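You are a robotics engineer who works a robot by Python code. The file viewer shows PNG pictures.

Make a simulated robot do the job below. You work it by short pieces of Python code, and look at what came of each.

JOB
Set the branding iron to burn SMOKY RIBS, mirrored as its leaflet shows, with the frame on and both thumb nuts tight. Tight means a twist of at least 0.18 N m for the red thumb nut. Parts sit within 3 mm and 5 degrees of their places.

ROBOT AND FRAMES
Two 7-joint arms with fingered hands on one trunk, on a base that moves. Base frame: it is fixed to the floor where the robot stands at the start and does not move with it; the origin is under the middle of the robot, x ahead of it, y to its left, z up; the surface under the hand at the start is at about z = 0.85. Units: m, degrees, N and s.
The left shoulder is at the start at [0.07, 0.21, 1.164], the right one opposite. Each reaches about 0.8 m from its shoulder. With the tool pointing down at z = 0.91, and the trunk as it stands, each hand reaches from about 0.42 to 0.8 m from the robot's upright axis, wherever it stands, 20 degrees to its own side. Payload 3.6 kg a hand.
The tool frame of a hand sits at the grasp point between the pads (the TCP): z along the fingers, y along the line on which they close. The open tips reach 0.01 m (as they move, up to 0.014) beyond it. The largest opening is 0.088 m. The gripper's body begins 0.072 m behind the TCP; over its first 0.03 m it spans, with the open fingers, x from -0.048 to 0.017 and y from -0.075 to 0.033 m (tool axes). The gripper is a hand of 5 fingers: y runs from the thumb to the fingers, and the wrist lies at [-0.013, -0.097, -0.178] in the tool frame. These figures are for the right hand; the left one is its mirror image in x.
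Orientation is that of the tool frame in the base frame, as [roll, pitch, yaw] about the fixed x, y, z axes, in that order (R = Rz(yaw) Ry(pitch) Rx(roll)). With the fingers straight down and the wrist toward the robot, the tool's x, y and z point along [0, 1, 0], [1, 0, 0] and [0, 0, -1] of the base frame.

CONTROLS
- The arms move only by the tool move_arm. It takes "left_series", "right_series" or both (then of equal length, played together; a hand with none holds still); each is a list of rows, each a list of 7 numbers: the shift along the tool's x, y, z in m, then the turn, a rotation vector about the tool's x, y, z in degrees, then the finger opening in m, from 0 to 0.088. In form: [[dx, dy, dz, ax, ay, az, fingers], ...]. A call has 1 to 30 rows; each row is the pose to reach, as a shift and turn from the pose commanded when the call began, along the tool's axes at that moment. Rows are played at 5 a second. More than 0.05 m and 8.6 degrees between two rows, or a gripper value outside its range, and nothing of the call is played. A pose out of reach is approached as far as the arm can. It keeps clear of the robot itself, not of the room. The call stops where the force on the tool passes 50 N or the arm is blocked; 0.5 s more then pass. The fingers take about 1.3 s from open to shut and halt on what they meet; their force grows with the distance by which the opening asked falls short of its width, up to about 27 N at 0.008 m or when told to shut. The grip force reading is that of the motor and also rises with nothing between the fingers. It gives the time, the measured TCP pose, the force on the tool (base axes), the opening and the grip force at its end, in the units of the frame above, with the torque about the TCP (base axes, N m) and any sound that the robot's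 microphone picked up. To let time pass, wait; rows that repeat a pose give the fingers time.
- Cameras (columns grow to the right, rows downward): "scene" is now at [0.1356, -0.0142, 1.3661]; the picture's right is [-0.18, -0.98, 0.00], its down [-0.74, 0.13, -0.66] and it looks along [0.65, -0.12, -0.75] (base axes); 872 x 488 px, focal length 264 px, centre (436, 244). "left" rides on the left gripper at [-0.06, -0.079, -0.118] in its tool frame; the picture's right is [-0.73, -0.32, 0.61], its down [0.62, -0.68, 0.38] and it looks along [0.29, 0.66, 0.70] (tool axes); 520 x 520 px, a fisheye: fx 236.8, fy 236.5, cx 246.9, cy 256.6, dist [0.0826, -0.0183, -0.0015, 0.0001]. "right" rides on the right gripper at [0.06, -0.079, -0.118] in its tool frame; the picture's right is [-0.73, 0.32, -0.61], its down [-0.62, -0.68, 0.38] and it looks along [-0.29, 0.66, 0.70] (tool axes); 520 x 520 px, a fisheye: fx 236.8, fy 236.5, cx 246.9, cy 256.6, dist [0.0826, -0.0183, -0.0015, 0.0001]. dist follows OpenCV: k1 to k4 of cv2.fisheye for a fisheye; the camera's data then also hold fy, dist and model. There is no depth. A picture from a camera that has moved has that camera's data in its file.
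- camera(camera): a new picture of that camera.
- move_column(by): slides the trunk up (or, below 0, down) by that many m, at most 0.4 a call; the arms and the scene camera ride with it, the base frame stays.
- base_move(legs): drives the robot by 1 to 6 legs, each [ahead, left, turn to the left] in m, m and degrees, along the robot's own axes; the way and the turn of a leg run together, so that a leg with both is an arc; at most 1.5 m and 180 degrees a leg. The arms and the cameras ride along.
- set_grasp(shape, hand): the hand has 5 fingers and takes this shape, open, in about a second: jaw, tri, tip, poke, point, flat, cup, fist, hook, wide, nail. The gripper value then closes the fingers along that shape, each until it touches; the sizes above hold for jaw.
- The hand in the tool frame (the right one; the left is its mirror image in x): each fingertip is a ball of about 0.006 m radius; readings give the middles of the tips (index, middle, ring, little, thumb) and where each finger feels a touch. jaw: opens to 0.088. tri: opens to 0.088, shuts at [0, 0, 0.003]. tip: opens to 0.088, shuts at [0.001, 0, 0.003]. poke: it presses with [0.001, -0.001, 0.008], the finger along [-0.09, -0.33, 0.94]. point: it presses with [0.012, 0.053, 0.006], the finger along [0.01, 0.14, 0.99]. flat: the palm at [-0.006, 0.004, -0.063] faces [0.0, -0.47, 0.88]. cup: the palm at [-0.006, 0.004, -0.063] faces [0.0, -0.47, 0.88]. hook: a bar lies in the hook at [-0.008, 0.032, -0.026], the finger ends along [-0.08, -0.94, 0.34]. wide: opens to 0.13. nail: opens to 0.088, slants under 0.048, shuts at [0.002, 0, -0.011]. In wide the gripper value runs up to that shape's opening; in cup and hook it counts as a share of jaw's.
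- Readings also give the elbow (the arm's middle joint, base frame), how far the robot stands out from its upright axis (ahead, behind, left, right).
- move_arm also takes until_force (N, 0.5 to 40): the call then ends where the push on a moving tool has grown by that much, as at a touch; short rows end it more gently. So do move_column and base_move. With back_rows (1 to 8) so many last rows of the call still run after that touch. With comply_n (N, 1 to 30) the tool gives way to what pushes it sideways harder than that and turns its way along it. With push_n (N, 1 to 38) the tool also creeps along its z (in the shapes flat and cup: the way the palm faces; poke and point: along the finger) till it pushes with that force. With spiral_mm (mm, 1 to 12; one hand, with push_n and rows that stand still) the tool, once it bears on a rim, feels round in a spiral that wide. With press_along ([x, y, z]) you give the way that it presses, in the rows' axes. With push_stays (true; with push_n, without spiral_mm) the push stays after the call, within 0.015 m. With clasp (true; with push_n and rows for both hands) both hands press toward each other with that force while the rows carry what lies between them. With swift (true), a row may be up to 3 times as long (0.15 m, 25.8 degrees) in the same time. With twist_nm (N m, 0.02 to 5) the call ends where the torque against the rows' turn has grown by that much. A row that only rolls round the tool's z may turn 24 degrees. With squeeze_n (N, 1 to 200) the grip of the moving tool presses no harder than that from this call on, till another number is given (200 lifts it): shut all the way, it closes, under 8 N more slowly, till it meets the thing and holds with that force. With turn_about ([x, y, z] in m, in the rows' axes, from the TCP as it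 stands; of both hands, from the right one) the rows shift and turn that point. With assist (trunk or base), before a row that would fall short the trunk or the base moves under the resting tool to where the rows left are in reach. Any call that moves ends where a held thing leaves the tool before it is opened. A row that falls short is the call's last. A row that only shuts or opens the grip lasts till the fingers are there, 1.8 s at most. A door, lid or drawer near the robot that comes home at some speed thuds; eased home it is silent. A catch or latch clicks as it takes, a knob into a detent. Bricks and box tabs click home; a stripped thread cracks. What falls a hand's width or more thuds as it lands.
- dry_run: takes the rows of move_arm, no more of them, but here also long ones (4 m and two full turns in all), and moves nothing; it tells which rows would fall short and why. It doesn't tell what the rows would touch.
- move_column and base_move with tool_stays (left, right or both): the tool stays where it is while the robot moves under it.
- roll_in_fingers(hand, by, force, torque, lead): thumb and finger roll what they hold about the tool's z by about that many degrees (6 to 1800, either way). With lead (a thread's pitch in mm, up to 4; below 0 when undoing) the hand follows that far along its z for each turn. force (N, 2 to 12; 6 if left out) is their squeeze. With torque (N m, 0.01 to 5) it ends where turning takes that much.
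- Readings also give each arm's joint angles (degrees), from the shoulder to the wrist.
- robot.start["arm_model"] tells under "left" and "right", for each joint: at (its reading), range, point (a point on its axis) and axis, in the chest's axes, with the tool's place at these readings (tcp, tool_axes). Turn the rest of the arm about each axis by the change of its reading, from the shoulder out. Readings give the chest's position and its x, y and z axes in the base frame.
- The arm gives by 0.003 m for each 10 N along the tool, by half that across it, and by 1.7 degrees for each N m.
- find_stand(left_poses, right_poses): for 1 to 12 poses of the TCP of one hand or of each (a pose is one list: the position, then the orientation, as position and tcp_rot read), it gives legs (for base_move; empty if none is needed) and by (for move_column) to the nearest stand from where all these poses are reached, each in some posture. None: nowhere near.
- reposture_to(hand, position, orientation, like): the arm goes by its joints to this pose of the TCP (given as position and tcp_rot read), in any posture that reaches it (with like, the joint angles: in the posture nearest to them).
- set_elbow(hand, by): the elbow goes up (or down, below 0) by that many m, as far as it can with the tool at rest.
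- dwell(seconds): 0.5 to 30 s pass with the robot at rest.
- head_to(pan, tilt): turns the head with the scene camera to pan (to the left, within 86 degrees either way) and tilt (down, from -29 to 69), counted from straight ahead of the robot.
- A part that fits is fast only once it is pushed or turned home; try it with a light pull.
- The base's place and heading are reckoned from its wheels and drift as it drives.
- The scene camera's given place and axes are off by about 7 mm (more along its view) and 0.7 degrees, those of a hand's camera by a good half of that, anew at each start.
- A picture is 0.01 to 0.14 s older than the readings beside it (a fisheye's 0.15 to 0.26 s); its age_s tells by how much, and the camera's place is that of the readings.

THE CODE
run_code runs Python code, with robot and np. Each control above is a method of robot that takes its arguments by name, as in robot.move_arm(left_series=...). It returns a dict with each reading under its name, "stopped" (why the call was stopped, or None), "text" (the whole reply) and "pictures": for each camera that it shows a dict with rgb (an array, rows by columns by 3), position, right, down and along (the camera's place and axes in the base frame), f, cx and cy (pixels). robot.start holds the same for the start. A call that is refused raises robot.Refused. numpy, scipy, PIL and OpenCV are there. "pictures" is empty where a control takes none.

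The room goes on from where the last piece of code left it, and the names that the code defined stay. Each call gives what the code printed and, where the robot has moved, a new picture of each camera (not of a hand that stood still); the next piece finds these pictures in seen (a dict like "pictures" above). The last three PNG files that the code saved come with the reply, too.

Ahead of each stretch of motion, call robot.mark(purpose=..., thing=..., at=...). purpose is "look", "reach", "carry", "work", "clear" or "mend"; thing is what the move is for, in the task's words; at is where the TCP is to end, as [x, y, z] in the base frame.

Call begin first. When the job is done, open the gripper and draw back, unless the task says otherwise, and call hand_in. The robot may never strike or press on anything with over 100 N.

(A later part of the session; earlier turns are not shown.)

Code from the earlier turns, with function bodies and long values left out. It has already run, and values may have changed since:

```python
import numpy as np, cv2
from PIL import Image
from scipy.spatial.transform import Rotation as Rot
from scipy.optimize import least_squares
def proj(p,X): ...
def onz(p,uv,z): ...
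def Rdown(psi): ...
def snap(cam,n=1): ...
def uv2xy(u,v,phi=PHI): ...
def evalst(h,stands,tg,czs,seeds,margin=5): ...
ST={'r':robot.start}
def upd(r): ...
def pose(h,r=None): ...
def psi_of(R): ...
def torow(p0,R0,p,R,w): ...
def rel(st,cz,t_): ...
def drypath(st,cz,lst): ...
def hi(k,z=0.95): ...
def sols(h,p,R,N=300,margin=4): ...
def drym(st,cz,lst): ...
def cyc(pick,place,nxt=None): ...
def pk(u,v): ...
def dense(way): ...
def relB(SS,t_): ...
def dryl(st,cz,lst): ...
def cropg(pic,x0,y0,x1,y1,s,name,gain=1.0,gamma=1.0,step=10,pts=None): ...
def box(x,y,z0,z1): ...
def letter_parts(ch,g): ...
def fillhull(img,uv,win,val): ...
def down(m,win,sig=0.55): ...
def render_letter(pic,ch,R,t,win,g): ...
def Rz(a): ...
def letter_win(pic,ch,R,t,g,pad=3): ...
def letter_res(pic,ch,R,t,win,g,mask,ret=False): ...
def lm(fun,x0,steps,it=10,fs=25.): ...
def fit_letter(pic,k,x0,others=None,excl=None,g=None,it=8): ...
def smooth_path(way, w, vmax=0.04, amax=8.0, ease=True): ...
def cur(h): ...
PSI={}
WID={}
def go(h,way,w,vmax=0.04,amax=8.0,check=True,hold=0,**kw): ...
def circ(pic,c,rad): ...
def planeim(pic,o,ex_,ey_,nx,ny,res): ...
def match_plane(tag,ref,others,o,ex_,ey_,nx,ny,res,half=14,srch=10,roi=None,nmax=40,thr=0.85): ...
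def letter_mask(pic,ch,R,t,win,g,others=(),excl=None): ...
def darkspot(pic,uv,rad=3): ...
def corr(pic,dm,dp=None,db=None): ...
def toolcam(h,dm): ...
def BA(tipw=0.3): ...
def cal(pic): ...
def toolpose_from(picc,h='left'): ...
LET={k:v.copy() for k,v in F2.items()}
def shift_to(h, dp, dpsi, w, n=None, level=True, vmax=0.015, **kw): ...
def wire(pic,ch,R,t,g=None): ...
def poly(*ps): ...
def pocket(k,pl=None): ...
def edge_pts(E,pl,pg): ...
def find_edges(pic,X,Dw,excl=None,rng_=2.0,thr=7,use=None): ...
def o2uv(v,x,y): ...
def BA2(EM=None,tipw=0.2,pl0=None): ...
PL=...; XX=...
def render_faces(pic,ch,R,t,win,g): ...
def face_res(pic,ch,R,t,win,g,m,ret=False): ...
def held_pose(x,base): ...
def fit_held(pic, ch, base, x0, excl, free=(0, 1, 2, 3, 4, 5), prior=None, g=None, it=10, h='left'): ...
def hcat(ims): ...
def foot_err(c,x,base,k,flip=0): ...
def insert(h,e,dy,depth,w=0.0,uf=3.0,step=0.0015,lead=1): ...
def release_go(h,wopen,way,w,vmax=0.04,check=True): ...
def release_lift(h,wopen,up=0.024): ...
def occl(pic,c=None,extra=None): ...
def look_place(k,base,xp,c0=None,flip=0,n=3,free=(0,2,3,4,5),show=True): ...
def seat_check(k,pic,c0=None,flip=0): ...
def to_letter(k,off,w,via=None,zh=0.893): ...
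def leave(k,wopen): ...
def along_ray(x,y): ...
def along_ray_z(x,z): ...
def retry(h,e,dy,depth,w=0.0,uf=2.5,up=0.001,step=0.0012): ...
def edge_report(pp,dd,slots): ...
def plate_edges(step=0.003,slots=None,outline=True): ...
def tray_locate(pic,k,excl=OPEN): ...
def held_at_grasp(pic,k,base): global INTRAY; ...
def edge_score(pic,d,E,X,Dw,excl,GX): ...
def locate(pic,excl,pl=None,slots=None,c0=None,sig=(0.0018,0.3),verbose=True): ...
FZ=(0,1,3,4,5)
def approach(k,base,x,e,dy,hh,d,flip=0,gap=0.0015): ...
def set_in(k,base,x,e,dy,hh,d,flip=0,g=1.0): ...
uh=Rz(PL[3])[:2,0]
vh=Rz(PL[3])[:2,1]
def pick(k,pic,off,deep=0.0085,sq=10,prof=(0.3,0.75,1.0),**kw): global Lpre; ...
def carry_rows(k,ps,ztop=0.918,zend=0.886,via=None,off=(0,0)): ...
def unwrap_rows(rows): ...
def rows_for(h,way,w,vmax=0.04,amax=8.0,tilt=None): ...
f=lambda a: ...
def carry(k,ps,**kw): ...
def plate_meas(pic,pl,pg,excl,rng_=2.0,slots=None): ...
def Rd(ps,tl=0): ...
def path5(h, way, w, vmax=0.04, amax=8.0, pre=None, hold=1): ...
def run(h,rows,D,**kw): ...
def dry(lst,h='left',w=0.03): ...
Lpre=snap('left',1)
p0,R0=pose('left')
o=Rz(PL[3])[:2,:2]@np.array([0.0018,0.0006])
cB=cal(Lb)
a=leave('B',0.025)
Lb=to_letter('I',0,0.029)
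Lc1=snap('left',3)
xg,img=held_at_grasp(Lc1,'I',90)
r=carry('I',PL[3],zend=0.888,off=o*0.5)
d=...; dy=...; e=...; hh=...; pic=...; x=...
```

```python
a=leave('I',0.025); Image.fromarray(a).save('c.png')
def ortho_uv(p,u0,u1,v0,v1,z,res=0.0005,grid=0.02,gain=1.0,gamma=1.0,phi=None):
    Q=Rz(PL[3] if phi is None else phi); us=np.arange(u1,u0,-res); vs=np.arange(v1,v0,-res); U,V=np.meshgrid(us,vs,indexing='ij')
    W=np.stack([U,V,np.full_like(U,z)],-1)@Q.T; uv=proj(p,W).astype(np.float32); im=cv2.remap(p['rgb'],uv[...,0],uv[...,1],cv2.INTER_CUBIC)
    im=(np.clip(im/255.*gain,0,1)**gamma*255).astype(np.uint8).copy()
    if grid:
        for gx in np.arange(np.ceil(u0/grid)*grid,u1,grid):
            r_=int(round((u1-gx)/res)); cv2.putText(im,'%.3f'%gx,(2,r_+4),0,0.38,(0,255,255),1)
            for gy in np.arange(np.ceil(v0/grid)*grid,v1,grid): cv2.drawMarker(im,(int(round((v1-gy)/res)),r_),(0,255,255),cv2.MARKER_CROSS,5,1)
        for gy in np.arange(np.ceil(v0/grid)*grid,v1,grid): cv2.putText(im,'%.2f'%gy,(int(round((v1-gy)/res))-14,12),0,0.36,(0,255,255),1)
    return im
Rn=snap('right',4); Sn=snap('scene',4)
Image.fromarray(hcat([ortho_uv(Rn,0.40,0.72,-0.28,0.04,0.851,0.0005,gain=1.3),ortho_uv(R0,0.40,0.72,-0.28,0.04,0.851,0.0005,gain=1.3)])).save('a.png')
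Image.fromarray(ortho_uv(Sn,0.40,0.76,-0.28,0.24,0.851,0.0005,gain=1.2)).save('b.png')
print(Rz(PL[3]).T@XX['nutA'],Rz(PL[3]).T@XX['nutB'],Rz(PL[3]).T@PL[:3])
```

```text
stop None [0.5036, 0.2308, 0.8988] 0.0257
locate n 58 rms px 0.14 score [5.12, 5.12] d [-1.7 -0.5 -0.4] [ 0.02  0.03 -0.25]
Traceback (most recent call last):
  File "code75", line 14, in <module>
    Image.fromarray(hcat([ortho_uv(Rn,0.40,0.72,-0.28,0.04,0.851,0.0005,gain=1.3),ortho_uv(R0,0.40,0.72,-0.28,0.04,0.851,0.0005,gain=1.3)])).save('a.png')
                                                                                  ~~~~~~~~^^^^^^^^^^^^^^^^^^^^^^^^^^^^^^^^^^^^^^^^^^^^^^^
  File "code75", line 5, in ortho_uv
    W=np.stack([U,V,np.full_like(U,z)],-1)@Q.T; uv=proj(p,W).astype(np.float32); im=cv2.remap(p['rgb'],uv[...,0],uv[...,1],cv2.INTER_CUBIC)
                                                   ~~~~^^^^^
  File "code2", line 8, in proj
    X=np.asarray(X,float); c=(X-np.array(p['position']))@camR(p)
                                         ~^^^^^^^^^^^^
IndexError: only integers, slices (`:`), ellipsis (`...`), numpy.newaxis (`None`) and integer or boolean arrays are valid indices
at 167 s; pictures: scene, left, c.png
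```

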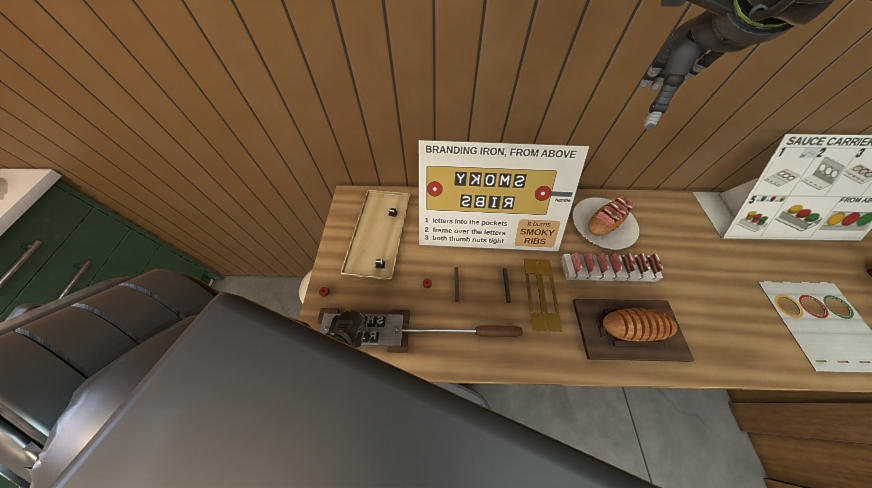

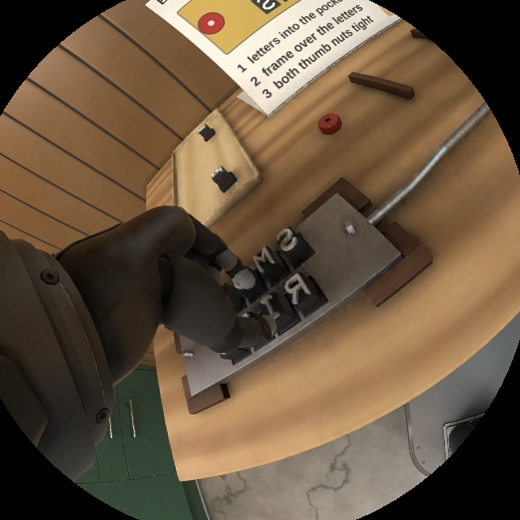

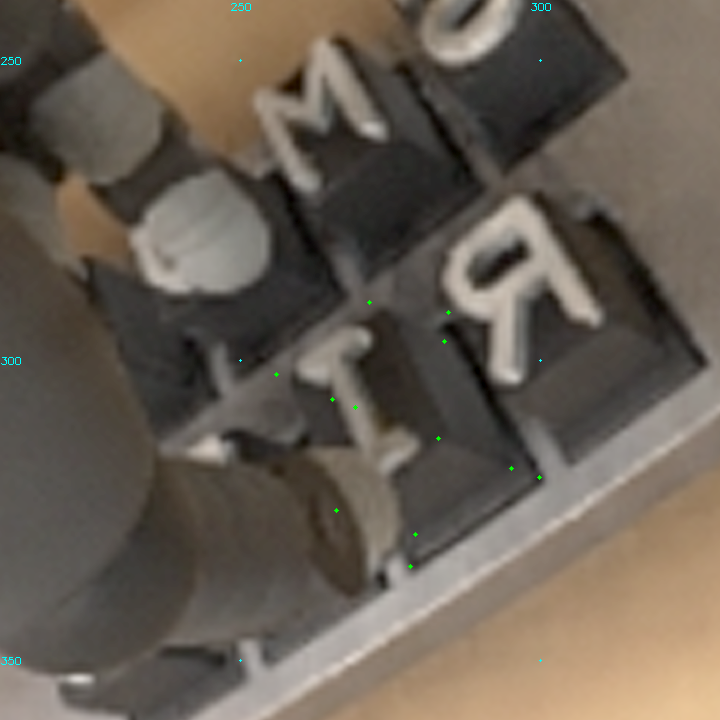

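```python
RS0=robot.start['pictures']['right']
Image.fromarray(hcat([ortho_uv(Rn,0.40,0.72,-0.28,0.04,0.851,0.0005,gain=1.3),ortho_uv(RS0,0.40,0.72,-0.28,0.04,0.851,0.0005,gain=1.3)])).save('a.png')
Image.fromarray(ortho_uv(Sn,0.40,0.76,-0.28,0.24,0.851,0.0005,gain=1.2)).save('b.png')
print(Rz(PL[3]).T@XX['nutA'],Rz(PL[3]).T@XX['nutB'],Rz(PL[3]).T@PL[:3])
```

```text
[0.5769 0.1952 0.8596] [0.547  0.4796 0.8596] [0.4469 0.3582 0.8613]
at 167 s; pictures: a.png, b.png
```

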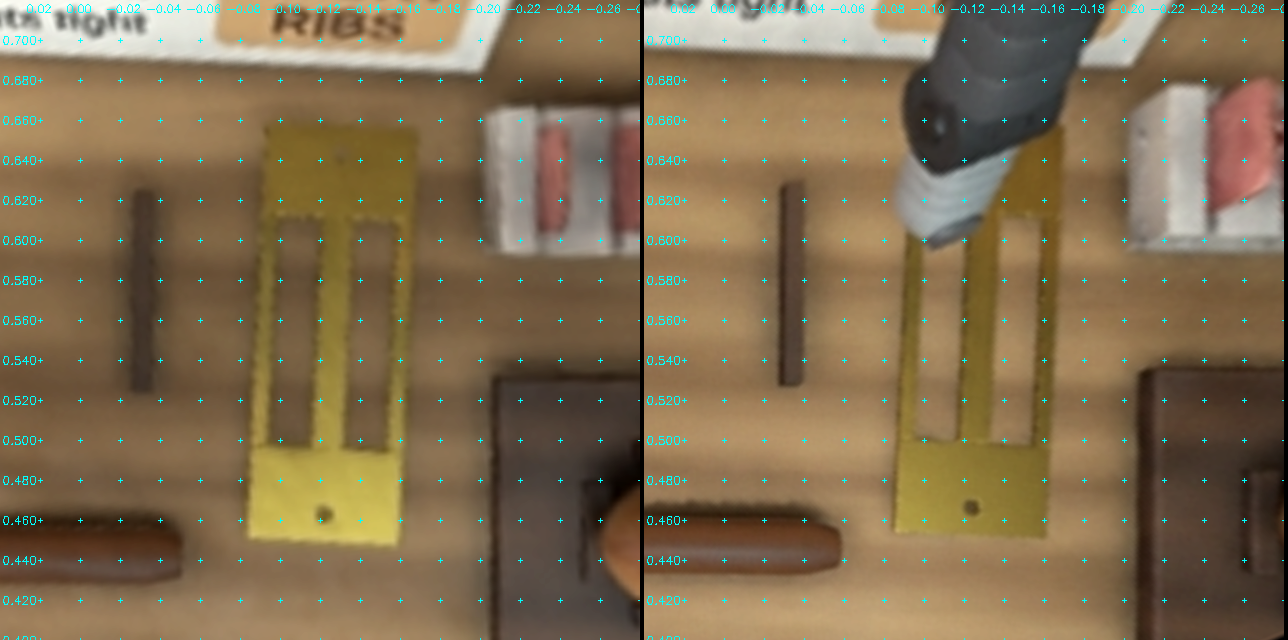

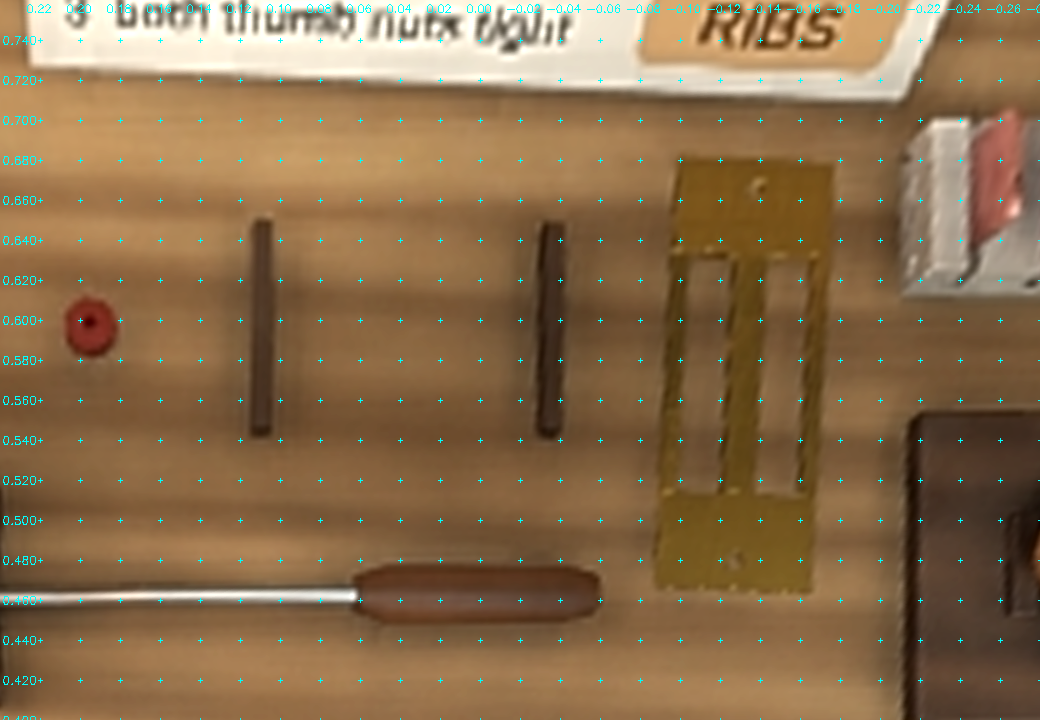

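```python
FR=np.r_[Rz(PL[3])[:2,:2]@np.array([0.556,-0.126]),0.851,PL[3]-2.5]; print(FR)
psF=FR[3]-90; c_=cur('left'); c_[3]=PSI['left']
cyc_=[(*(c_[:2]-0.02*vh),0.92,-18),(*((c_[:2]+FR[:2])/2),0.93,-60),(*FR[:2],0.90,psF),(*FR[:2],0.853,psF),(*FR[:2],0.90,psF),(*(FR[:2]+0.12*vh-0.02*uh),0.92,psF+20),(*(PL[:2]-0.08*vh),0.92,-20),(*PL[:2],0.91,-14.3),(*PL[:2],0.865,-14.3)]
print(dry(cyc_,w=0.07)); print(ST['r']['left_joint angles'])
```

```text
[  0.5076  -0.2596   0.851  -16.8219]
every row is in reach
[-29.0, 61.7, -52.4, 132.1, -34.0, -72.9, 105.4]
at 167 s; pictures: scene
```

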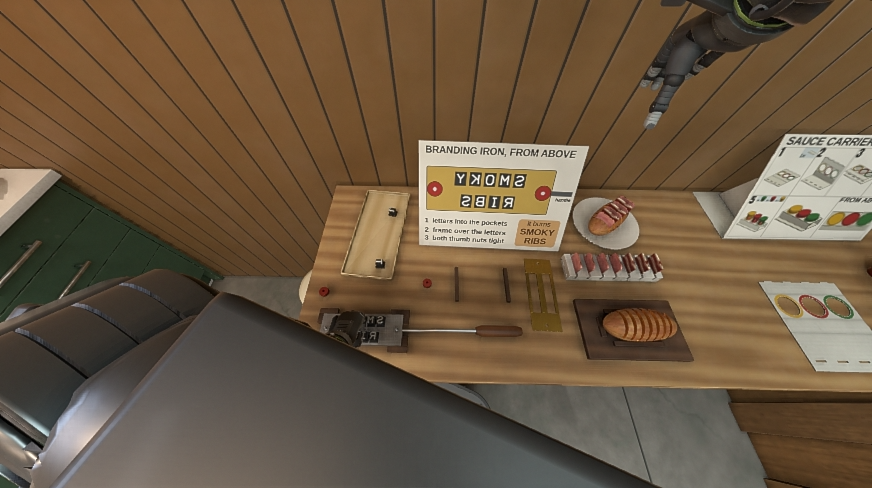

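```python
robot.mark(purpose='reach',thing='frame',at=[float(FR[0]),float(FR[1]),0.856])
rows,D=path5('left',[[*c_,0],[*(c_[:2]-0.012*vh+0.003*uh),0.918,c_[3]-3,0],[*(FR[:2]+0.03*vh),0.918,psF+5,0],[*FR[:2],0.895,psF,0]],[0.025,0.03,0.088,0.088])
r=run('left',rows,D)
r=upd(robot.set_grasp(shape='jaw',hand='left')); WID['left']=0.088; print(r['text'][:600])
Lf=snap('left',4); cf=cal(Lf)
Image.fromarray(ortho_uv(cf,0.42,0.69,-0.23,-0.02,0.851,0.00025,gain=1.3)).save('a.png')
cropg(Lf,200,150,500,450,4,'b.png',gain=1.3,gamma=0.8,step=50);
```

```text
16 rows None [0.5097, -0.2596, 0.8935] [-180.0, 0.2, -16.4] w 0.0782 F [0.6, -0.6, -0.5] q [45.5, -0.1, -77.7, 58.6, 56.8, -40.4, -17.7]
time_s: 173.0
left_position: [0.5097, -0.2596, 0.8934]
left_tcp_rot: [180.0, 0.2, -16.2]
left_ft_force: [0.0, -0.1, 0.1]
left_moment: [0.0, 0.0, -0.01]
left_width: 0.0788
left_finger_force: 0.0
left_shape: jaw
left_fingertips: [[-0.0051, 0.0503, 0.0026], [0.0091, 0.0444, 0.0038], [0.0231, 0.0425, 0.0017], [0.0374, 0.0404, -0.0122], [0.0003, -0.0502, 0.0011]]
left_joint angles: [45.5, -0.2, -77.7, 58.5, 56.8, -40.4, -17.8]
left_elbow: [0.5485, 0.1141, 1.1593]
right_position: [0.5972, -0.2768, 1.3411]
right_tcp_rot: [-180.0, 0.0, 54.6]
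right_ft_force: [0.6, 0.2, 0.4]
right_moment: [-0.03, 0.02,
at 176 s; pictures: scene, left, a.png, b.png
```

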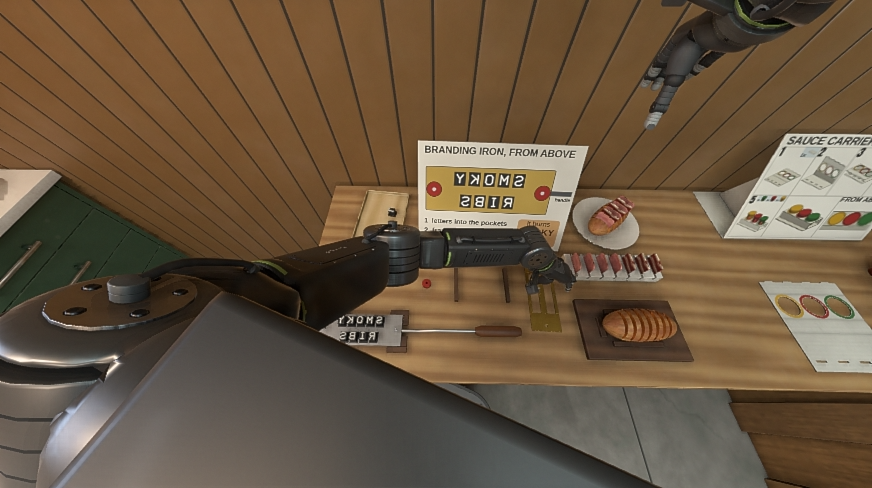

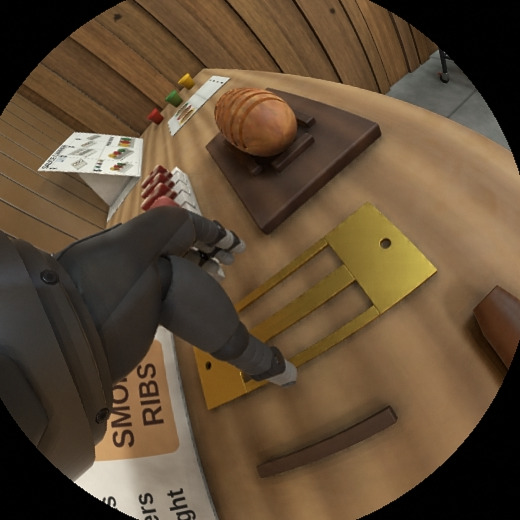

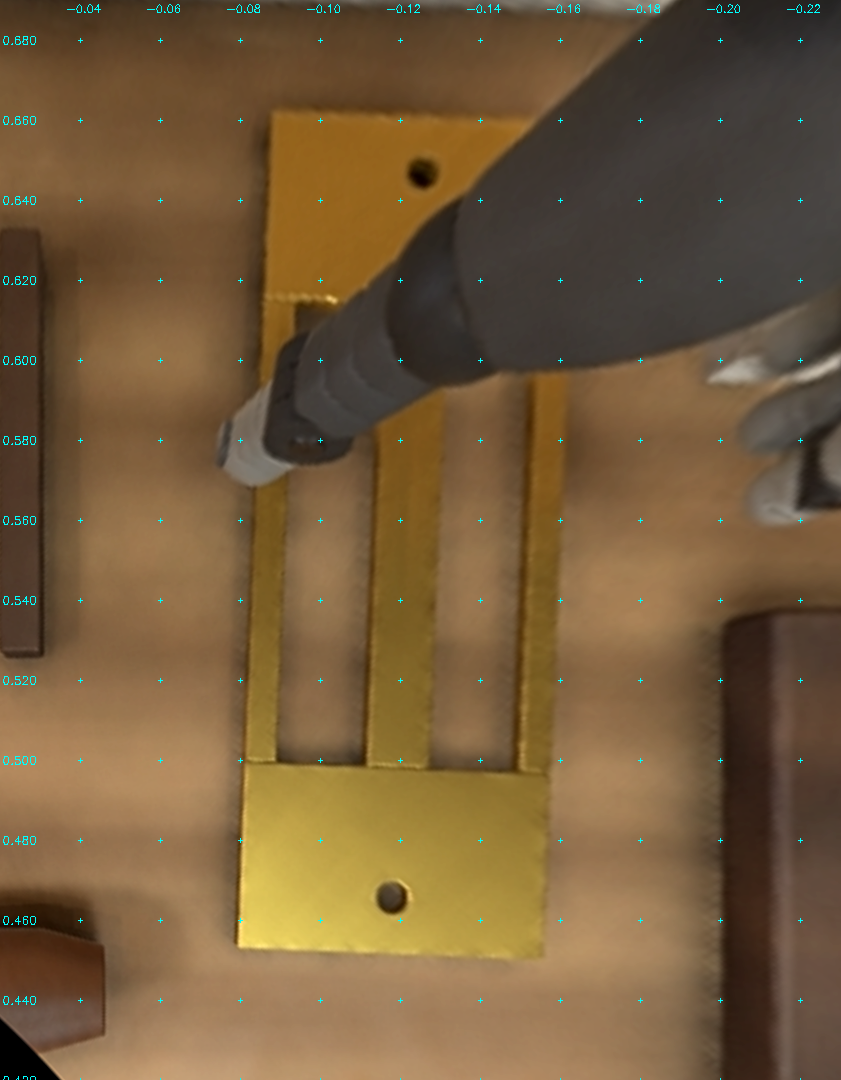

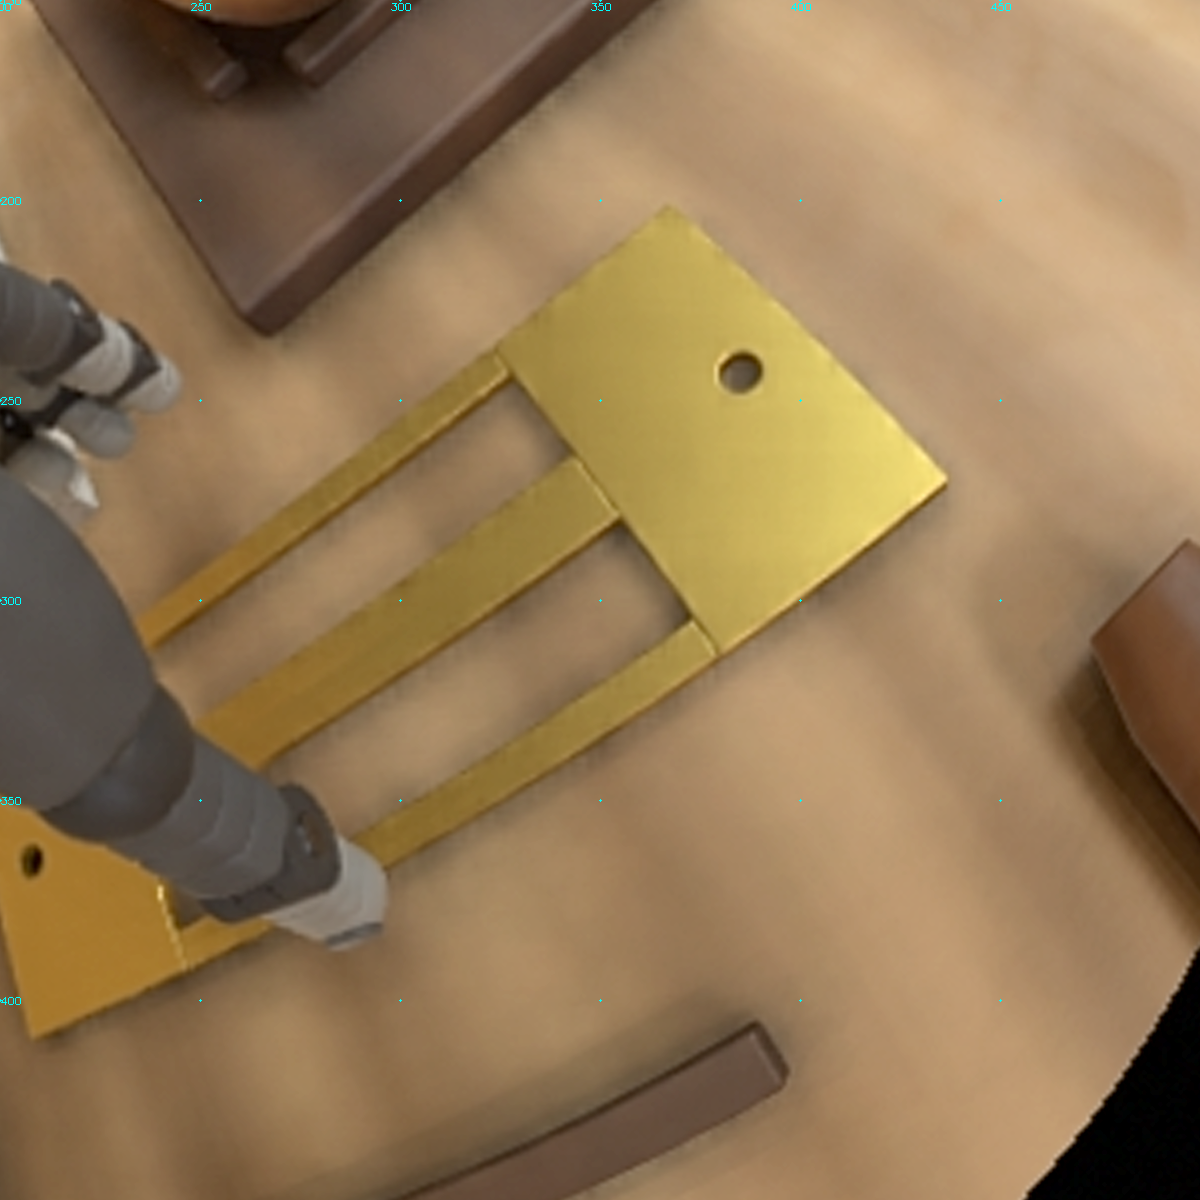

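```python
FG=dict(L=0.1044,W=0.038,si=0.008,so=0.030,sl=0.058,hole=0.0906,hr=0.004)
FK=['L','W','si','so','sl','hole','hr']
def frame_edges(g):
    P_=[];D_=[];N_=[]
    # frame axes: x along its length, y across
    for s in (-1,1):
        for t in np.arange(-0.1,0.1001,0.003): P_.append((t,s*g['W'])); D_.append((1,0)); N_.append((0,s))
        for t in np.arange(-0.035,0.0351,0.003): P_.append((s*g['L'],t)); D_.append((0,1)); N_.append((s,0))
        for t in np.arange(-0.054,0.0541,0.003):
            P_.append((t,s*g['si'])); D_.append((1,0)); N_.append((0,s)); P_.append((t,s*g['so'])); D_.append((1,0)); N_.append((0,-s))
        for s2 in (-1,1):
            for t in np.arange(0.011,0.0271,0.002): P_.append((s*g['sl'],s2*t)); D_.append((0,1)); N_.append((-s,0))
        for a in np.radians(np.arange(0,360,20)): P_.append((s*g['hole']+g['hr']*np.cos(a),g['hr']*np.sin(a))); D_.append((-np.sin(a),np.cos(a))); N_.append((-np.cos(a),-np.sin(a)))
    z=np.zeros((len(P_),1)); return np.c_[P_,z],np.c_[D_,z],np.c_[N_,z]
def fpose(x): return Rot.from_euler('xyz',x[3:6],degrees=True).as_matrix(),np.array(x[:3])
def yellowness(pic):
    I=pic['rgb'].astype(np.float32)+4; q=dict(pic); yv=(I[...,1]-I[...,2])/(I[...,1]+I[...,2]); q['rgb']=np.repeat((yv*250)[...,None],3,-1); return q
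def fit_frame(c,x0,excl,free=(0,1,2,5),gfree=(),prior=None,chroma=False,rngs=(4,2.5,1.5,1.2),verbose=True):
    x=np.array(x0,float); g=dict(FG); free=list(free); q=dict(c); q['rgb']=255*(c['rgb']/255.)**0.75
    if chroma: q=yellowness(c)
    for rng_ in rngs:
        P_,D_,N_=frame_edges(g); R,t=fpose(x); X=P_@R.T+t; v=c['position']-X; face=np.sum(v*(N_@R.T),1)/np.linalg.norm(v,axis=1)
        ok,uv,n=find_edges(q,X,D_@R.T,excl,rng_,thr=6,use=face<0.03)
        def f(a):
            xx=x.copy(); xx[free]=a[:len(free)]; gg=dict(g); gg.update(zip(gfree,a[len(free):])); R,t=fpose(xx)
            r=np.sum((proj(c,frame_edges(gg)[0][ok]@R.T+t) -uv[ok])*n[ok],1)/0.4 if gfree else np.sum((proj(c,P_[ok]@R.T+t)-uv[ok])*n[ok],1)/0.4
            return r if prior is None else np.r_[r,(xx-prior[0])/prior[1]]
        s=least_squares(f,np.r_[x[free],[g[k] for k in gfree]],loss='soft_l1',x_scale=np.r_[np.array([1e-3]*3+[0.3]*3)[free],[1e-3]*len(gfree)])
        x[free]=s.x[:len(free)]; g.update(zip(gfree,s.x[len(free):]))
    if verbose: print('frame',x,'n',ok.sum(),'rms',round(0.4*np.sqrt(np.mean(s.fun**2)),2),{k:round(g[k]*1e3,2) for k in gfree})
    return x,g
JAW=cv2.dilate(poly([(0,230),(60,250),(120,218),(165,202),(190,208),(222,221),(246,243),(240,256),(228,278),(238,305),(240,320),(262,342),(282,347),(297,370),(296,386),(282,388),(250,378),(210,356),(165,328),(150,360),(118,385),(112,430),(80,480),(0,480)]).astype(np.uint8),np.ones((5,5)))>0
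x0=np.r_[Rz(PL[3])[:2,:2]@np.array([0.5565,-0.1217]),0.8513,0,0,PL[3]-2.4]
xf,_=fit_frame(cf,x0,JAW); xf2,g2=fit_frame(cf,xf,JAW,free=(0,1,5),gfree=('L','W','si','so','sl','hole','hr'))
R,t=fpose(xf); cropg(Lf,180,180,460,430,4,'a.png',gain=1.3,gamma=0.8,step=50,pts=proj(cf,frame_edges(FG)[0][::2]@R.T+t))
print(toolpose_from(cf)[0],cur('left'))
```

```text
frame [  0.5088  -0.2552   0.8517   0.       0.     -16.6718] n 145 rms 0.32 {}
frame [  0.5088  -0.2552   0.8517   0.       0.     -16.7793] n 149 rms 0.24 {'L': np.float64(104.31), 'W': np.float64(38.28), 'si': np.float64(7.95), 'so': np.float64(30.42), 'sl': np.float64(58.31), 'hole': np.float64(90.35), 'hr': np.float64(3.8)}
[ 0.5087 -0.2583  0.8933] [   0.5097   -0.2596    0.8934 -106.2   ]
at 176 s; pictures: a.png
```

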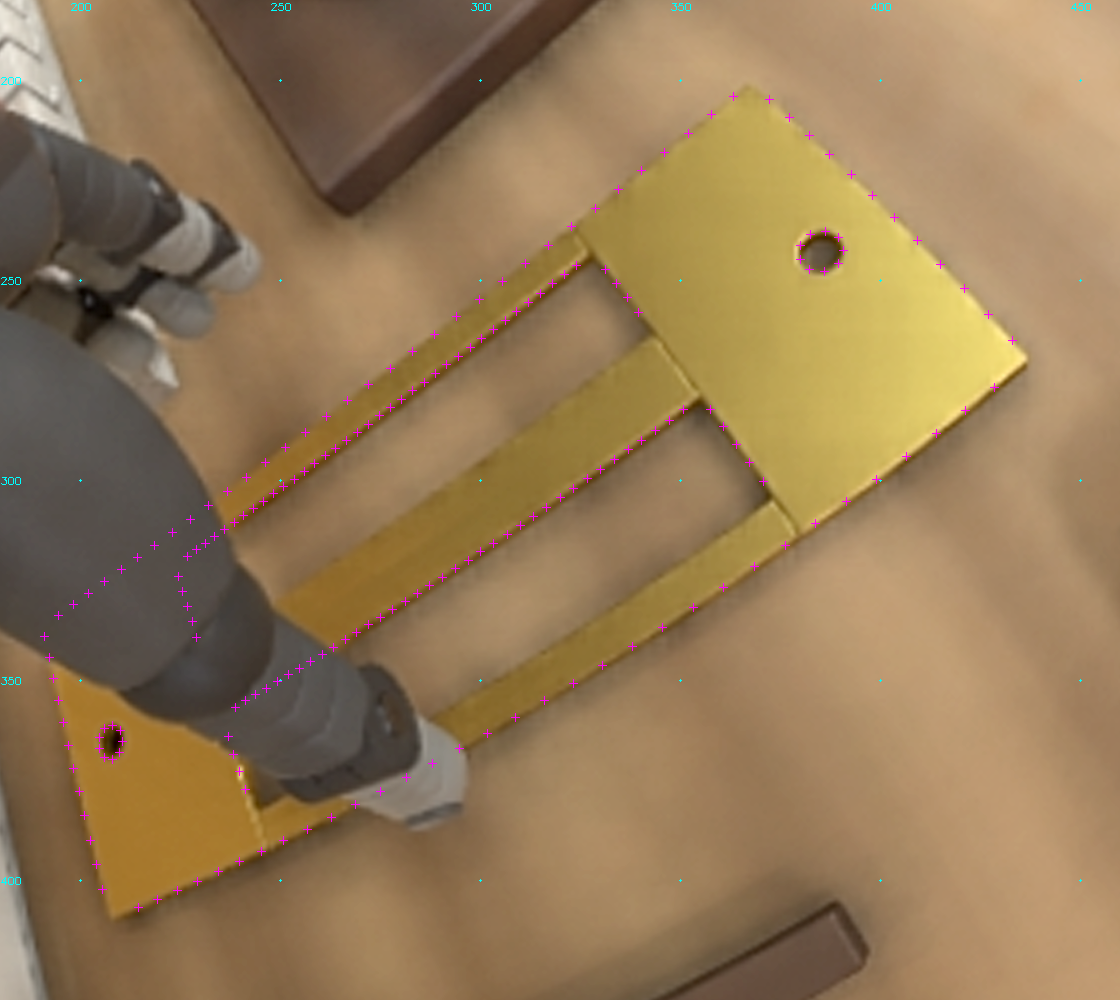

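```python
FG.update(L=0.1043,W=0.0382,si=0.0079,so=0.0303,sl=0.0583,hole=0.0904,hr=0.0038)
xf,_=fit_frame(cf,xf2,JAW)
pt,Rt=toolpose_from(cf); Rg=Rdown(xf[5]-90)@Rot.from_euler('yx',[-3,-0.7],degrees=True).as_matrix()
tgt=np.array([xf[0],xf[1],0.862])-Rg@np.array([0.003,0.0,0]); dp=tgt-pt; rv=Rot.from_matrix(Rt.T@Rg).as_rotvec(degrees=True); print(dp,rv)
p0,R0=pose('left')
rows=[[*map(float,R0.T@(dp*[1,1,s])),*map(float,rv),0.088] for s in (0.35,0.8,1.0)]
r=upd(robot.move_arm(left_series=rows)); print(r['stopped'],r['left_position'],r['left_width'],r['left_fingertips'],r['left_ft_force'])
r=insert('left',np.zeros(3),0,0.012,w=0.088,uf=4,step=0.0015,lead=0); print(r.get('left_touch'),r['left_fingertips'],r['left_moment'])
Lf2=snap('left',3); cf2=cal(Lf2); xf2,_=fit_frame(cf2,xf,JAW); pt,Rt=toolpose_from(cf2); print('frame in tool',Rt.T@(xf2[:3]-pt),xf2[5]-90-psi_of(Rt))
cropg(Lf2,180,180,460,430,4,'a.png',gain=1.3,gamma=0.8,step=50);
```

```text
frame [  0.5088  -0.2552   0.8517   0.       0.     -16.7792] n 148 rms 0.25 {}
[-0.0028  0.004  -0.0311] [-0.6186 -2.8734  0.4914]
None [0.5031, -0.2564, 0.8628] 0.0807 [[-0.0051, 0.0503, 0.0026], [0.0092, 0.0499, 0.0022], [0.0226, 0.0499, 0.0001], [0.0362, 0.0475, -0.0158], [0.0003, -0.0502, 0.0011]] [0.1, 0.5, -0.3]
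stop stopped in row 6 (left hand): the force on the tool changed by as much as was asked; the commanded pose now lies on the row's line, as far along as the tool got pos [0.5057, -0.2575, 0.859] sank mm 3.8 w 0.0805 F [-1.0, 0.9, 1.2] []
[None, [0.0125, 0.052, 0.0094], None, None, None] [[-0.0051, 0.0503, 0.0026], [0.0097, 0.0495, 0.0025], [0.0226, 0.0499, 0.0001], [0.0362, 0.0475, -0.0158], [0.0003, -0.0502, 0.0011]] [-0.03, 0.03, -0.02]
frame [  0.508   -0.2554   0.8511   0.       0.     -16.7632] n 138 rms 0.22 {}
frame in tool [ 0.0029 -0.0022  0.0066] 0.22738580876125525
at 183 s; pictures: scene, left, a.png
```

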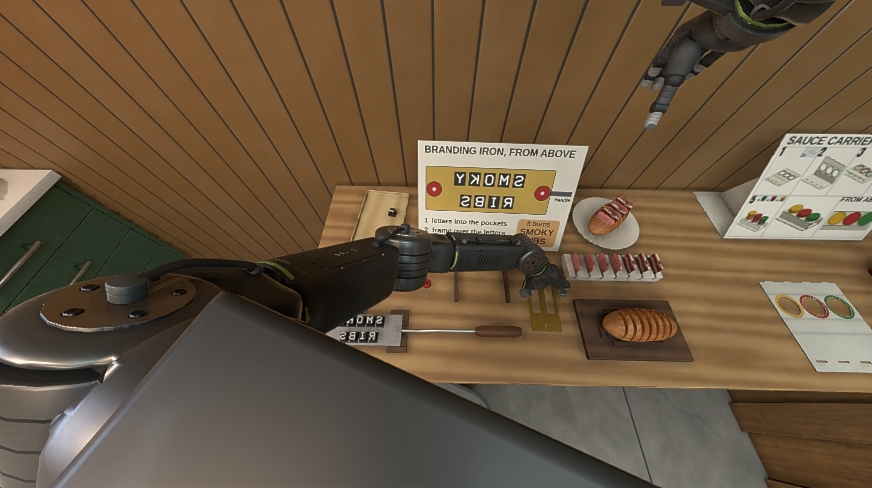

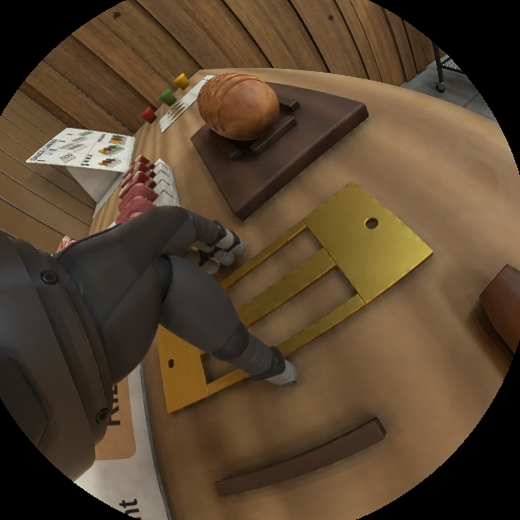

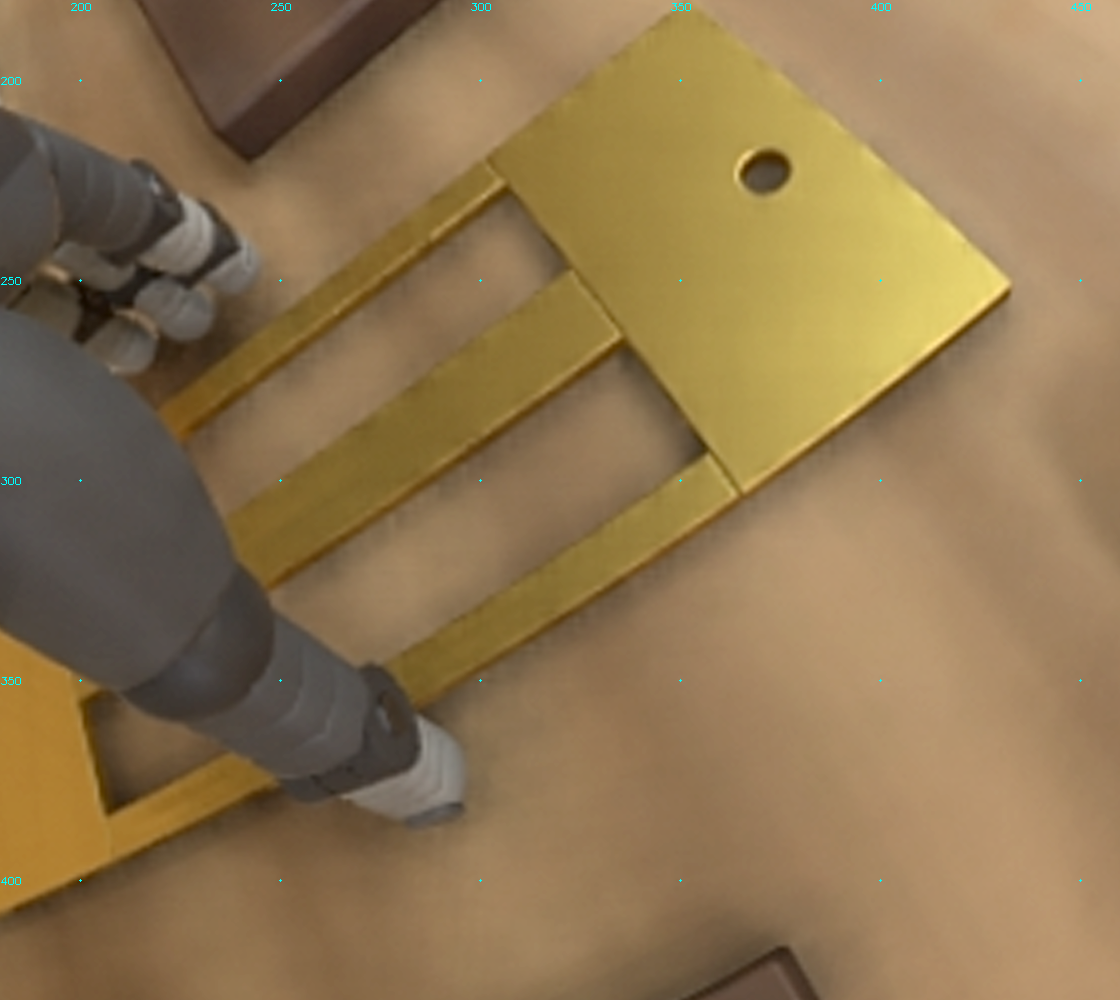

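```python
robot.mark(purpose='carry',thing='frame',at=[float(PL[0]),float(PL[1]),0.868])
rows=[[0,-0.0025,0,0,0,0,0.088]]*4+[[0,-0.0025,0,0,0,0,w] for w in (0.080,0.074,0.066,0.066,0.066,0.066)]
r=upd(robot.move_arm(left_series=rows,push_n=12,squeeze_n=12)); WID['left']=0.066; print(r['text'][:1100])
Lf3=snap('left',3); cf3=cal(Lf3); xf3,_=fit_frame(cf3,xf2,JAW); pt,Rt=toolpose_from(cf3); print('frame in tool',Rt.T@(xf3[:3]-pt),xf3[5]-90-psi_of(Rt))
cropg(Lf3,190,220,330,400,6,'a.png',gain=1.4,gamma=0.8,step=50);
```

```text
time_s: 186.8
left_position: [0.5058, -0.256, 0.8582]
left_tcp_rot: [179.1, 2.8, -16.9]
left_ft_force: [-0.1, -0.9, 10.5]
left_mean force: [0.65, -0.42, 11.81]
left_moment: [-0.02, -0.06, -0.02]
left_width: 0.0719
left_finger_force: 0.1
left_shape: jaw
left_fingertips: [[-0.0053, 0.042, 0.0031], [0.0091, 0.0469, 0.0021], [0.0233, 0.0397, -0.0003], [0.0353, 0.0406, -0.0116], [0.0002, -0.0447, 0.0017]]
left_touch: [-, [0.0135, 0.0483, 0.0088], -, -, [0.0031, -0.0481, 0.0067]]
left_joint angles: [46.1, -3.5, -83.0, 46.6, 72.5, -33.2, -30.2]
left_elbow: [0.5344, 0.0963, 1.1645]
right_position: [0.597, -0.2767, 1.3409]
right_tcp_rot: [-180.0, 0.0, 54.6]
right_ft_force: [0.1, -0.3, -0.4]
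right_mean force: [0.12, 0.15, 0.27]
right_moment: [-0.01, -0.05, -0.01]
right_width: 0.0878
right_finger_force: 0.1
right_shape: jaw
right_fingertips: [[0.0045, 0.0494, 0.0016], [-0.009, 0.05, 0.0031], [-0.0225, 0.0499, 0.0], [-0.0359, 0.0485, -0.0161], [0.0001, -0.0502, 0.0007]]
right_joint angles: [126.2, 34.2, -109.9, 100.9, -94.8, 70.2, -112.4]
right_elbow: [0.2338, -0.3301, 1.5213]
left joints allow 
frame [  0.5091  -0.2562   0.8521   0.       0.     -16.7869] n 140 rms 0.24 {}
frame in tool [ 0.0031 -0.0013  0.0055] 0.29679974364260886
at 187 s; pictures: scene, left, a.png
```

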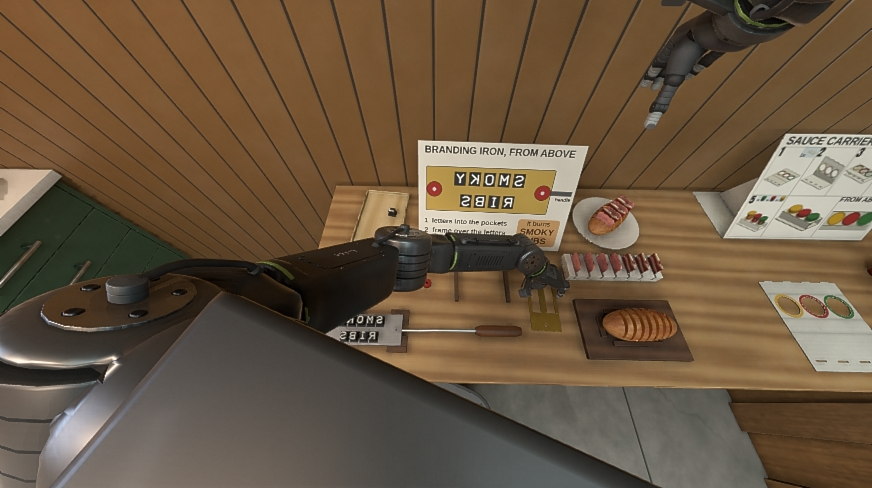

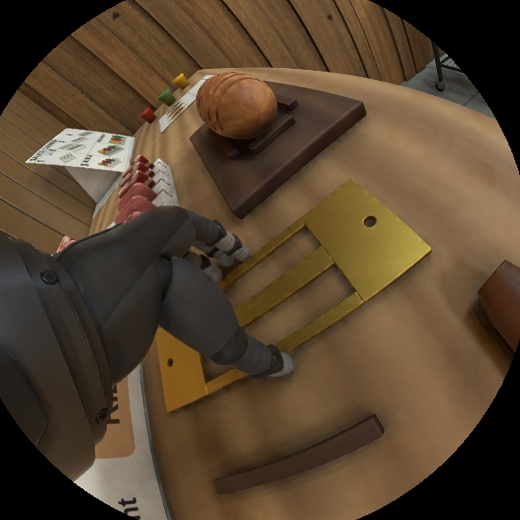

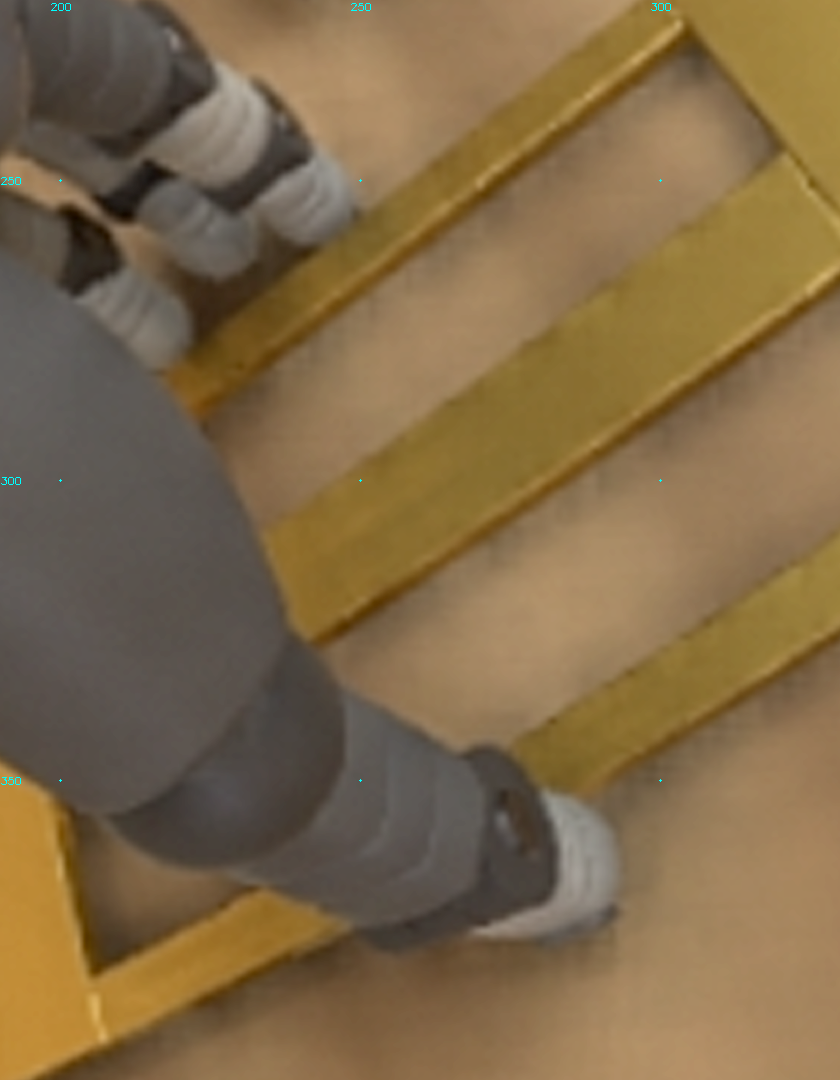

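```python
rows=[[0,0,0,0,0,0,w] for w in (0.060,0.056,0.056,0.056,0.056,0.056)]
r=upd(robot.move_arm(left_series=rows,push_n=6,squeeze_n=12)); WID['left']=0.056; print(r['text'][:640])
Lf3=snap('left',3); cf3=cal(Lf3); xf3,_=fit_frame(cf3,xf3,JAW); pt,Rt=toolpose_from(cf3); print('frame in tool',Rt.T@(xf3[:3]-pt),xf3[5]-90-psi_of(Rt))
cropg(Lf3,190,220,330,400,6,'a.png',gain=1.4,gamma=0.8,step=50);
```

```text
time_s: 188.4
left_position: [0.5062, -0.2547, 0.8595]
left_tcp_rot: [179.0, 2.9, -17.0]
left_ft_force: [-0.4, 0.5, 6.0]
left_mean force: [-0.02, -0.38, 7.64]
left_moment: [-0.19, 0.02, -0.01]
left_width: 0.0708
left_finger_force: 4.8
left_shape: jaw
left_fingertips: [[-0.0052, 0.0411, 0.0044], [0.0085, 0.0441, 0.0034], [0.0228, 0.0383, 0.0001], [0.0367, 0.0375, -0.0126], [-0.0005, -0.0412, 0.0022]]
left_touch: [[-0.0043, 0.0377, 0.0064], [0.0127, 0.0457, 0.0085], [0.0234, 0.0375, 0.0055], -, [-0.0004, -0.0379, 0.0043]]
left_joint angles: [46.1, -3.0, -83.1, 47.6, 71.9, -33.3, -29.4]
left_elbow: [0.5335, 0.0991, 1.1658]
right_positi
frame [  0.5077  -0.2553   0.8521   0.       0.     -16.825 ] n 137 rms 0.26 {}
frame in tool [ 0.0029 -0.0002  0.0065] 0.2315655248726216
at 188 s; pictures: scene, a.png
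```

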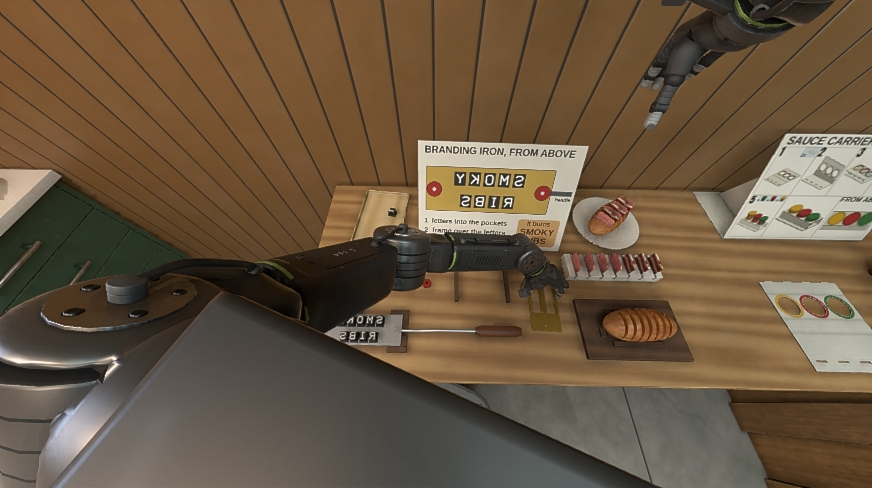

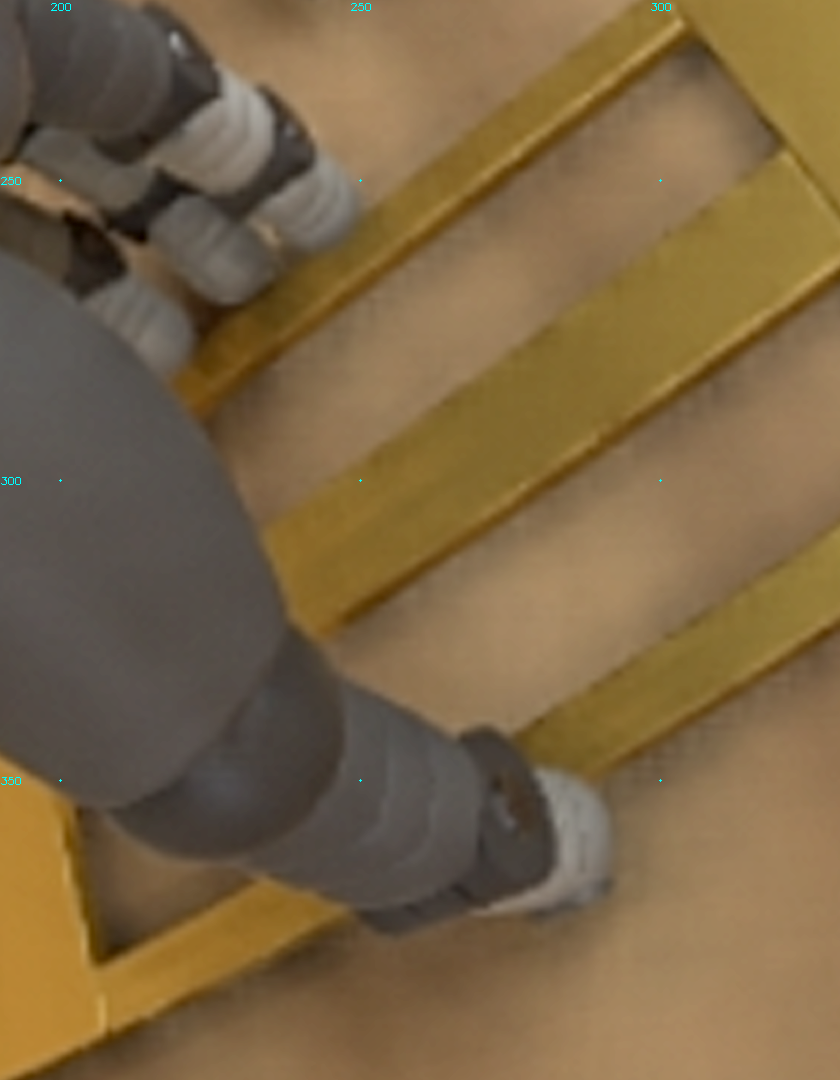

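```python
import inspect
Lc=snap('left',2); Sc=snap('scene',2)
Image.fromarray(cv2.resize(Lc['rgb'],None,fx=2,fy=2,interpolation=cv2.INTER_CUBIC)).save('a.png')
Image.fromarray(cv2.resize(Sc['rgb'],None,fx=2,fy=2,interpolation=cv2.INTER_CUBIC)).save('b.png')
```

```text
at 188 s; pictures: a.png, b.png
```

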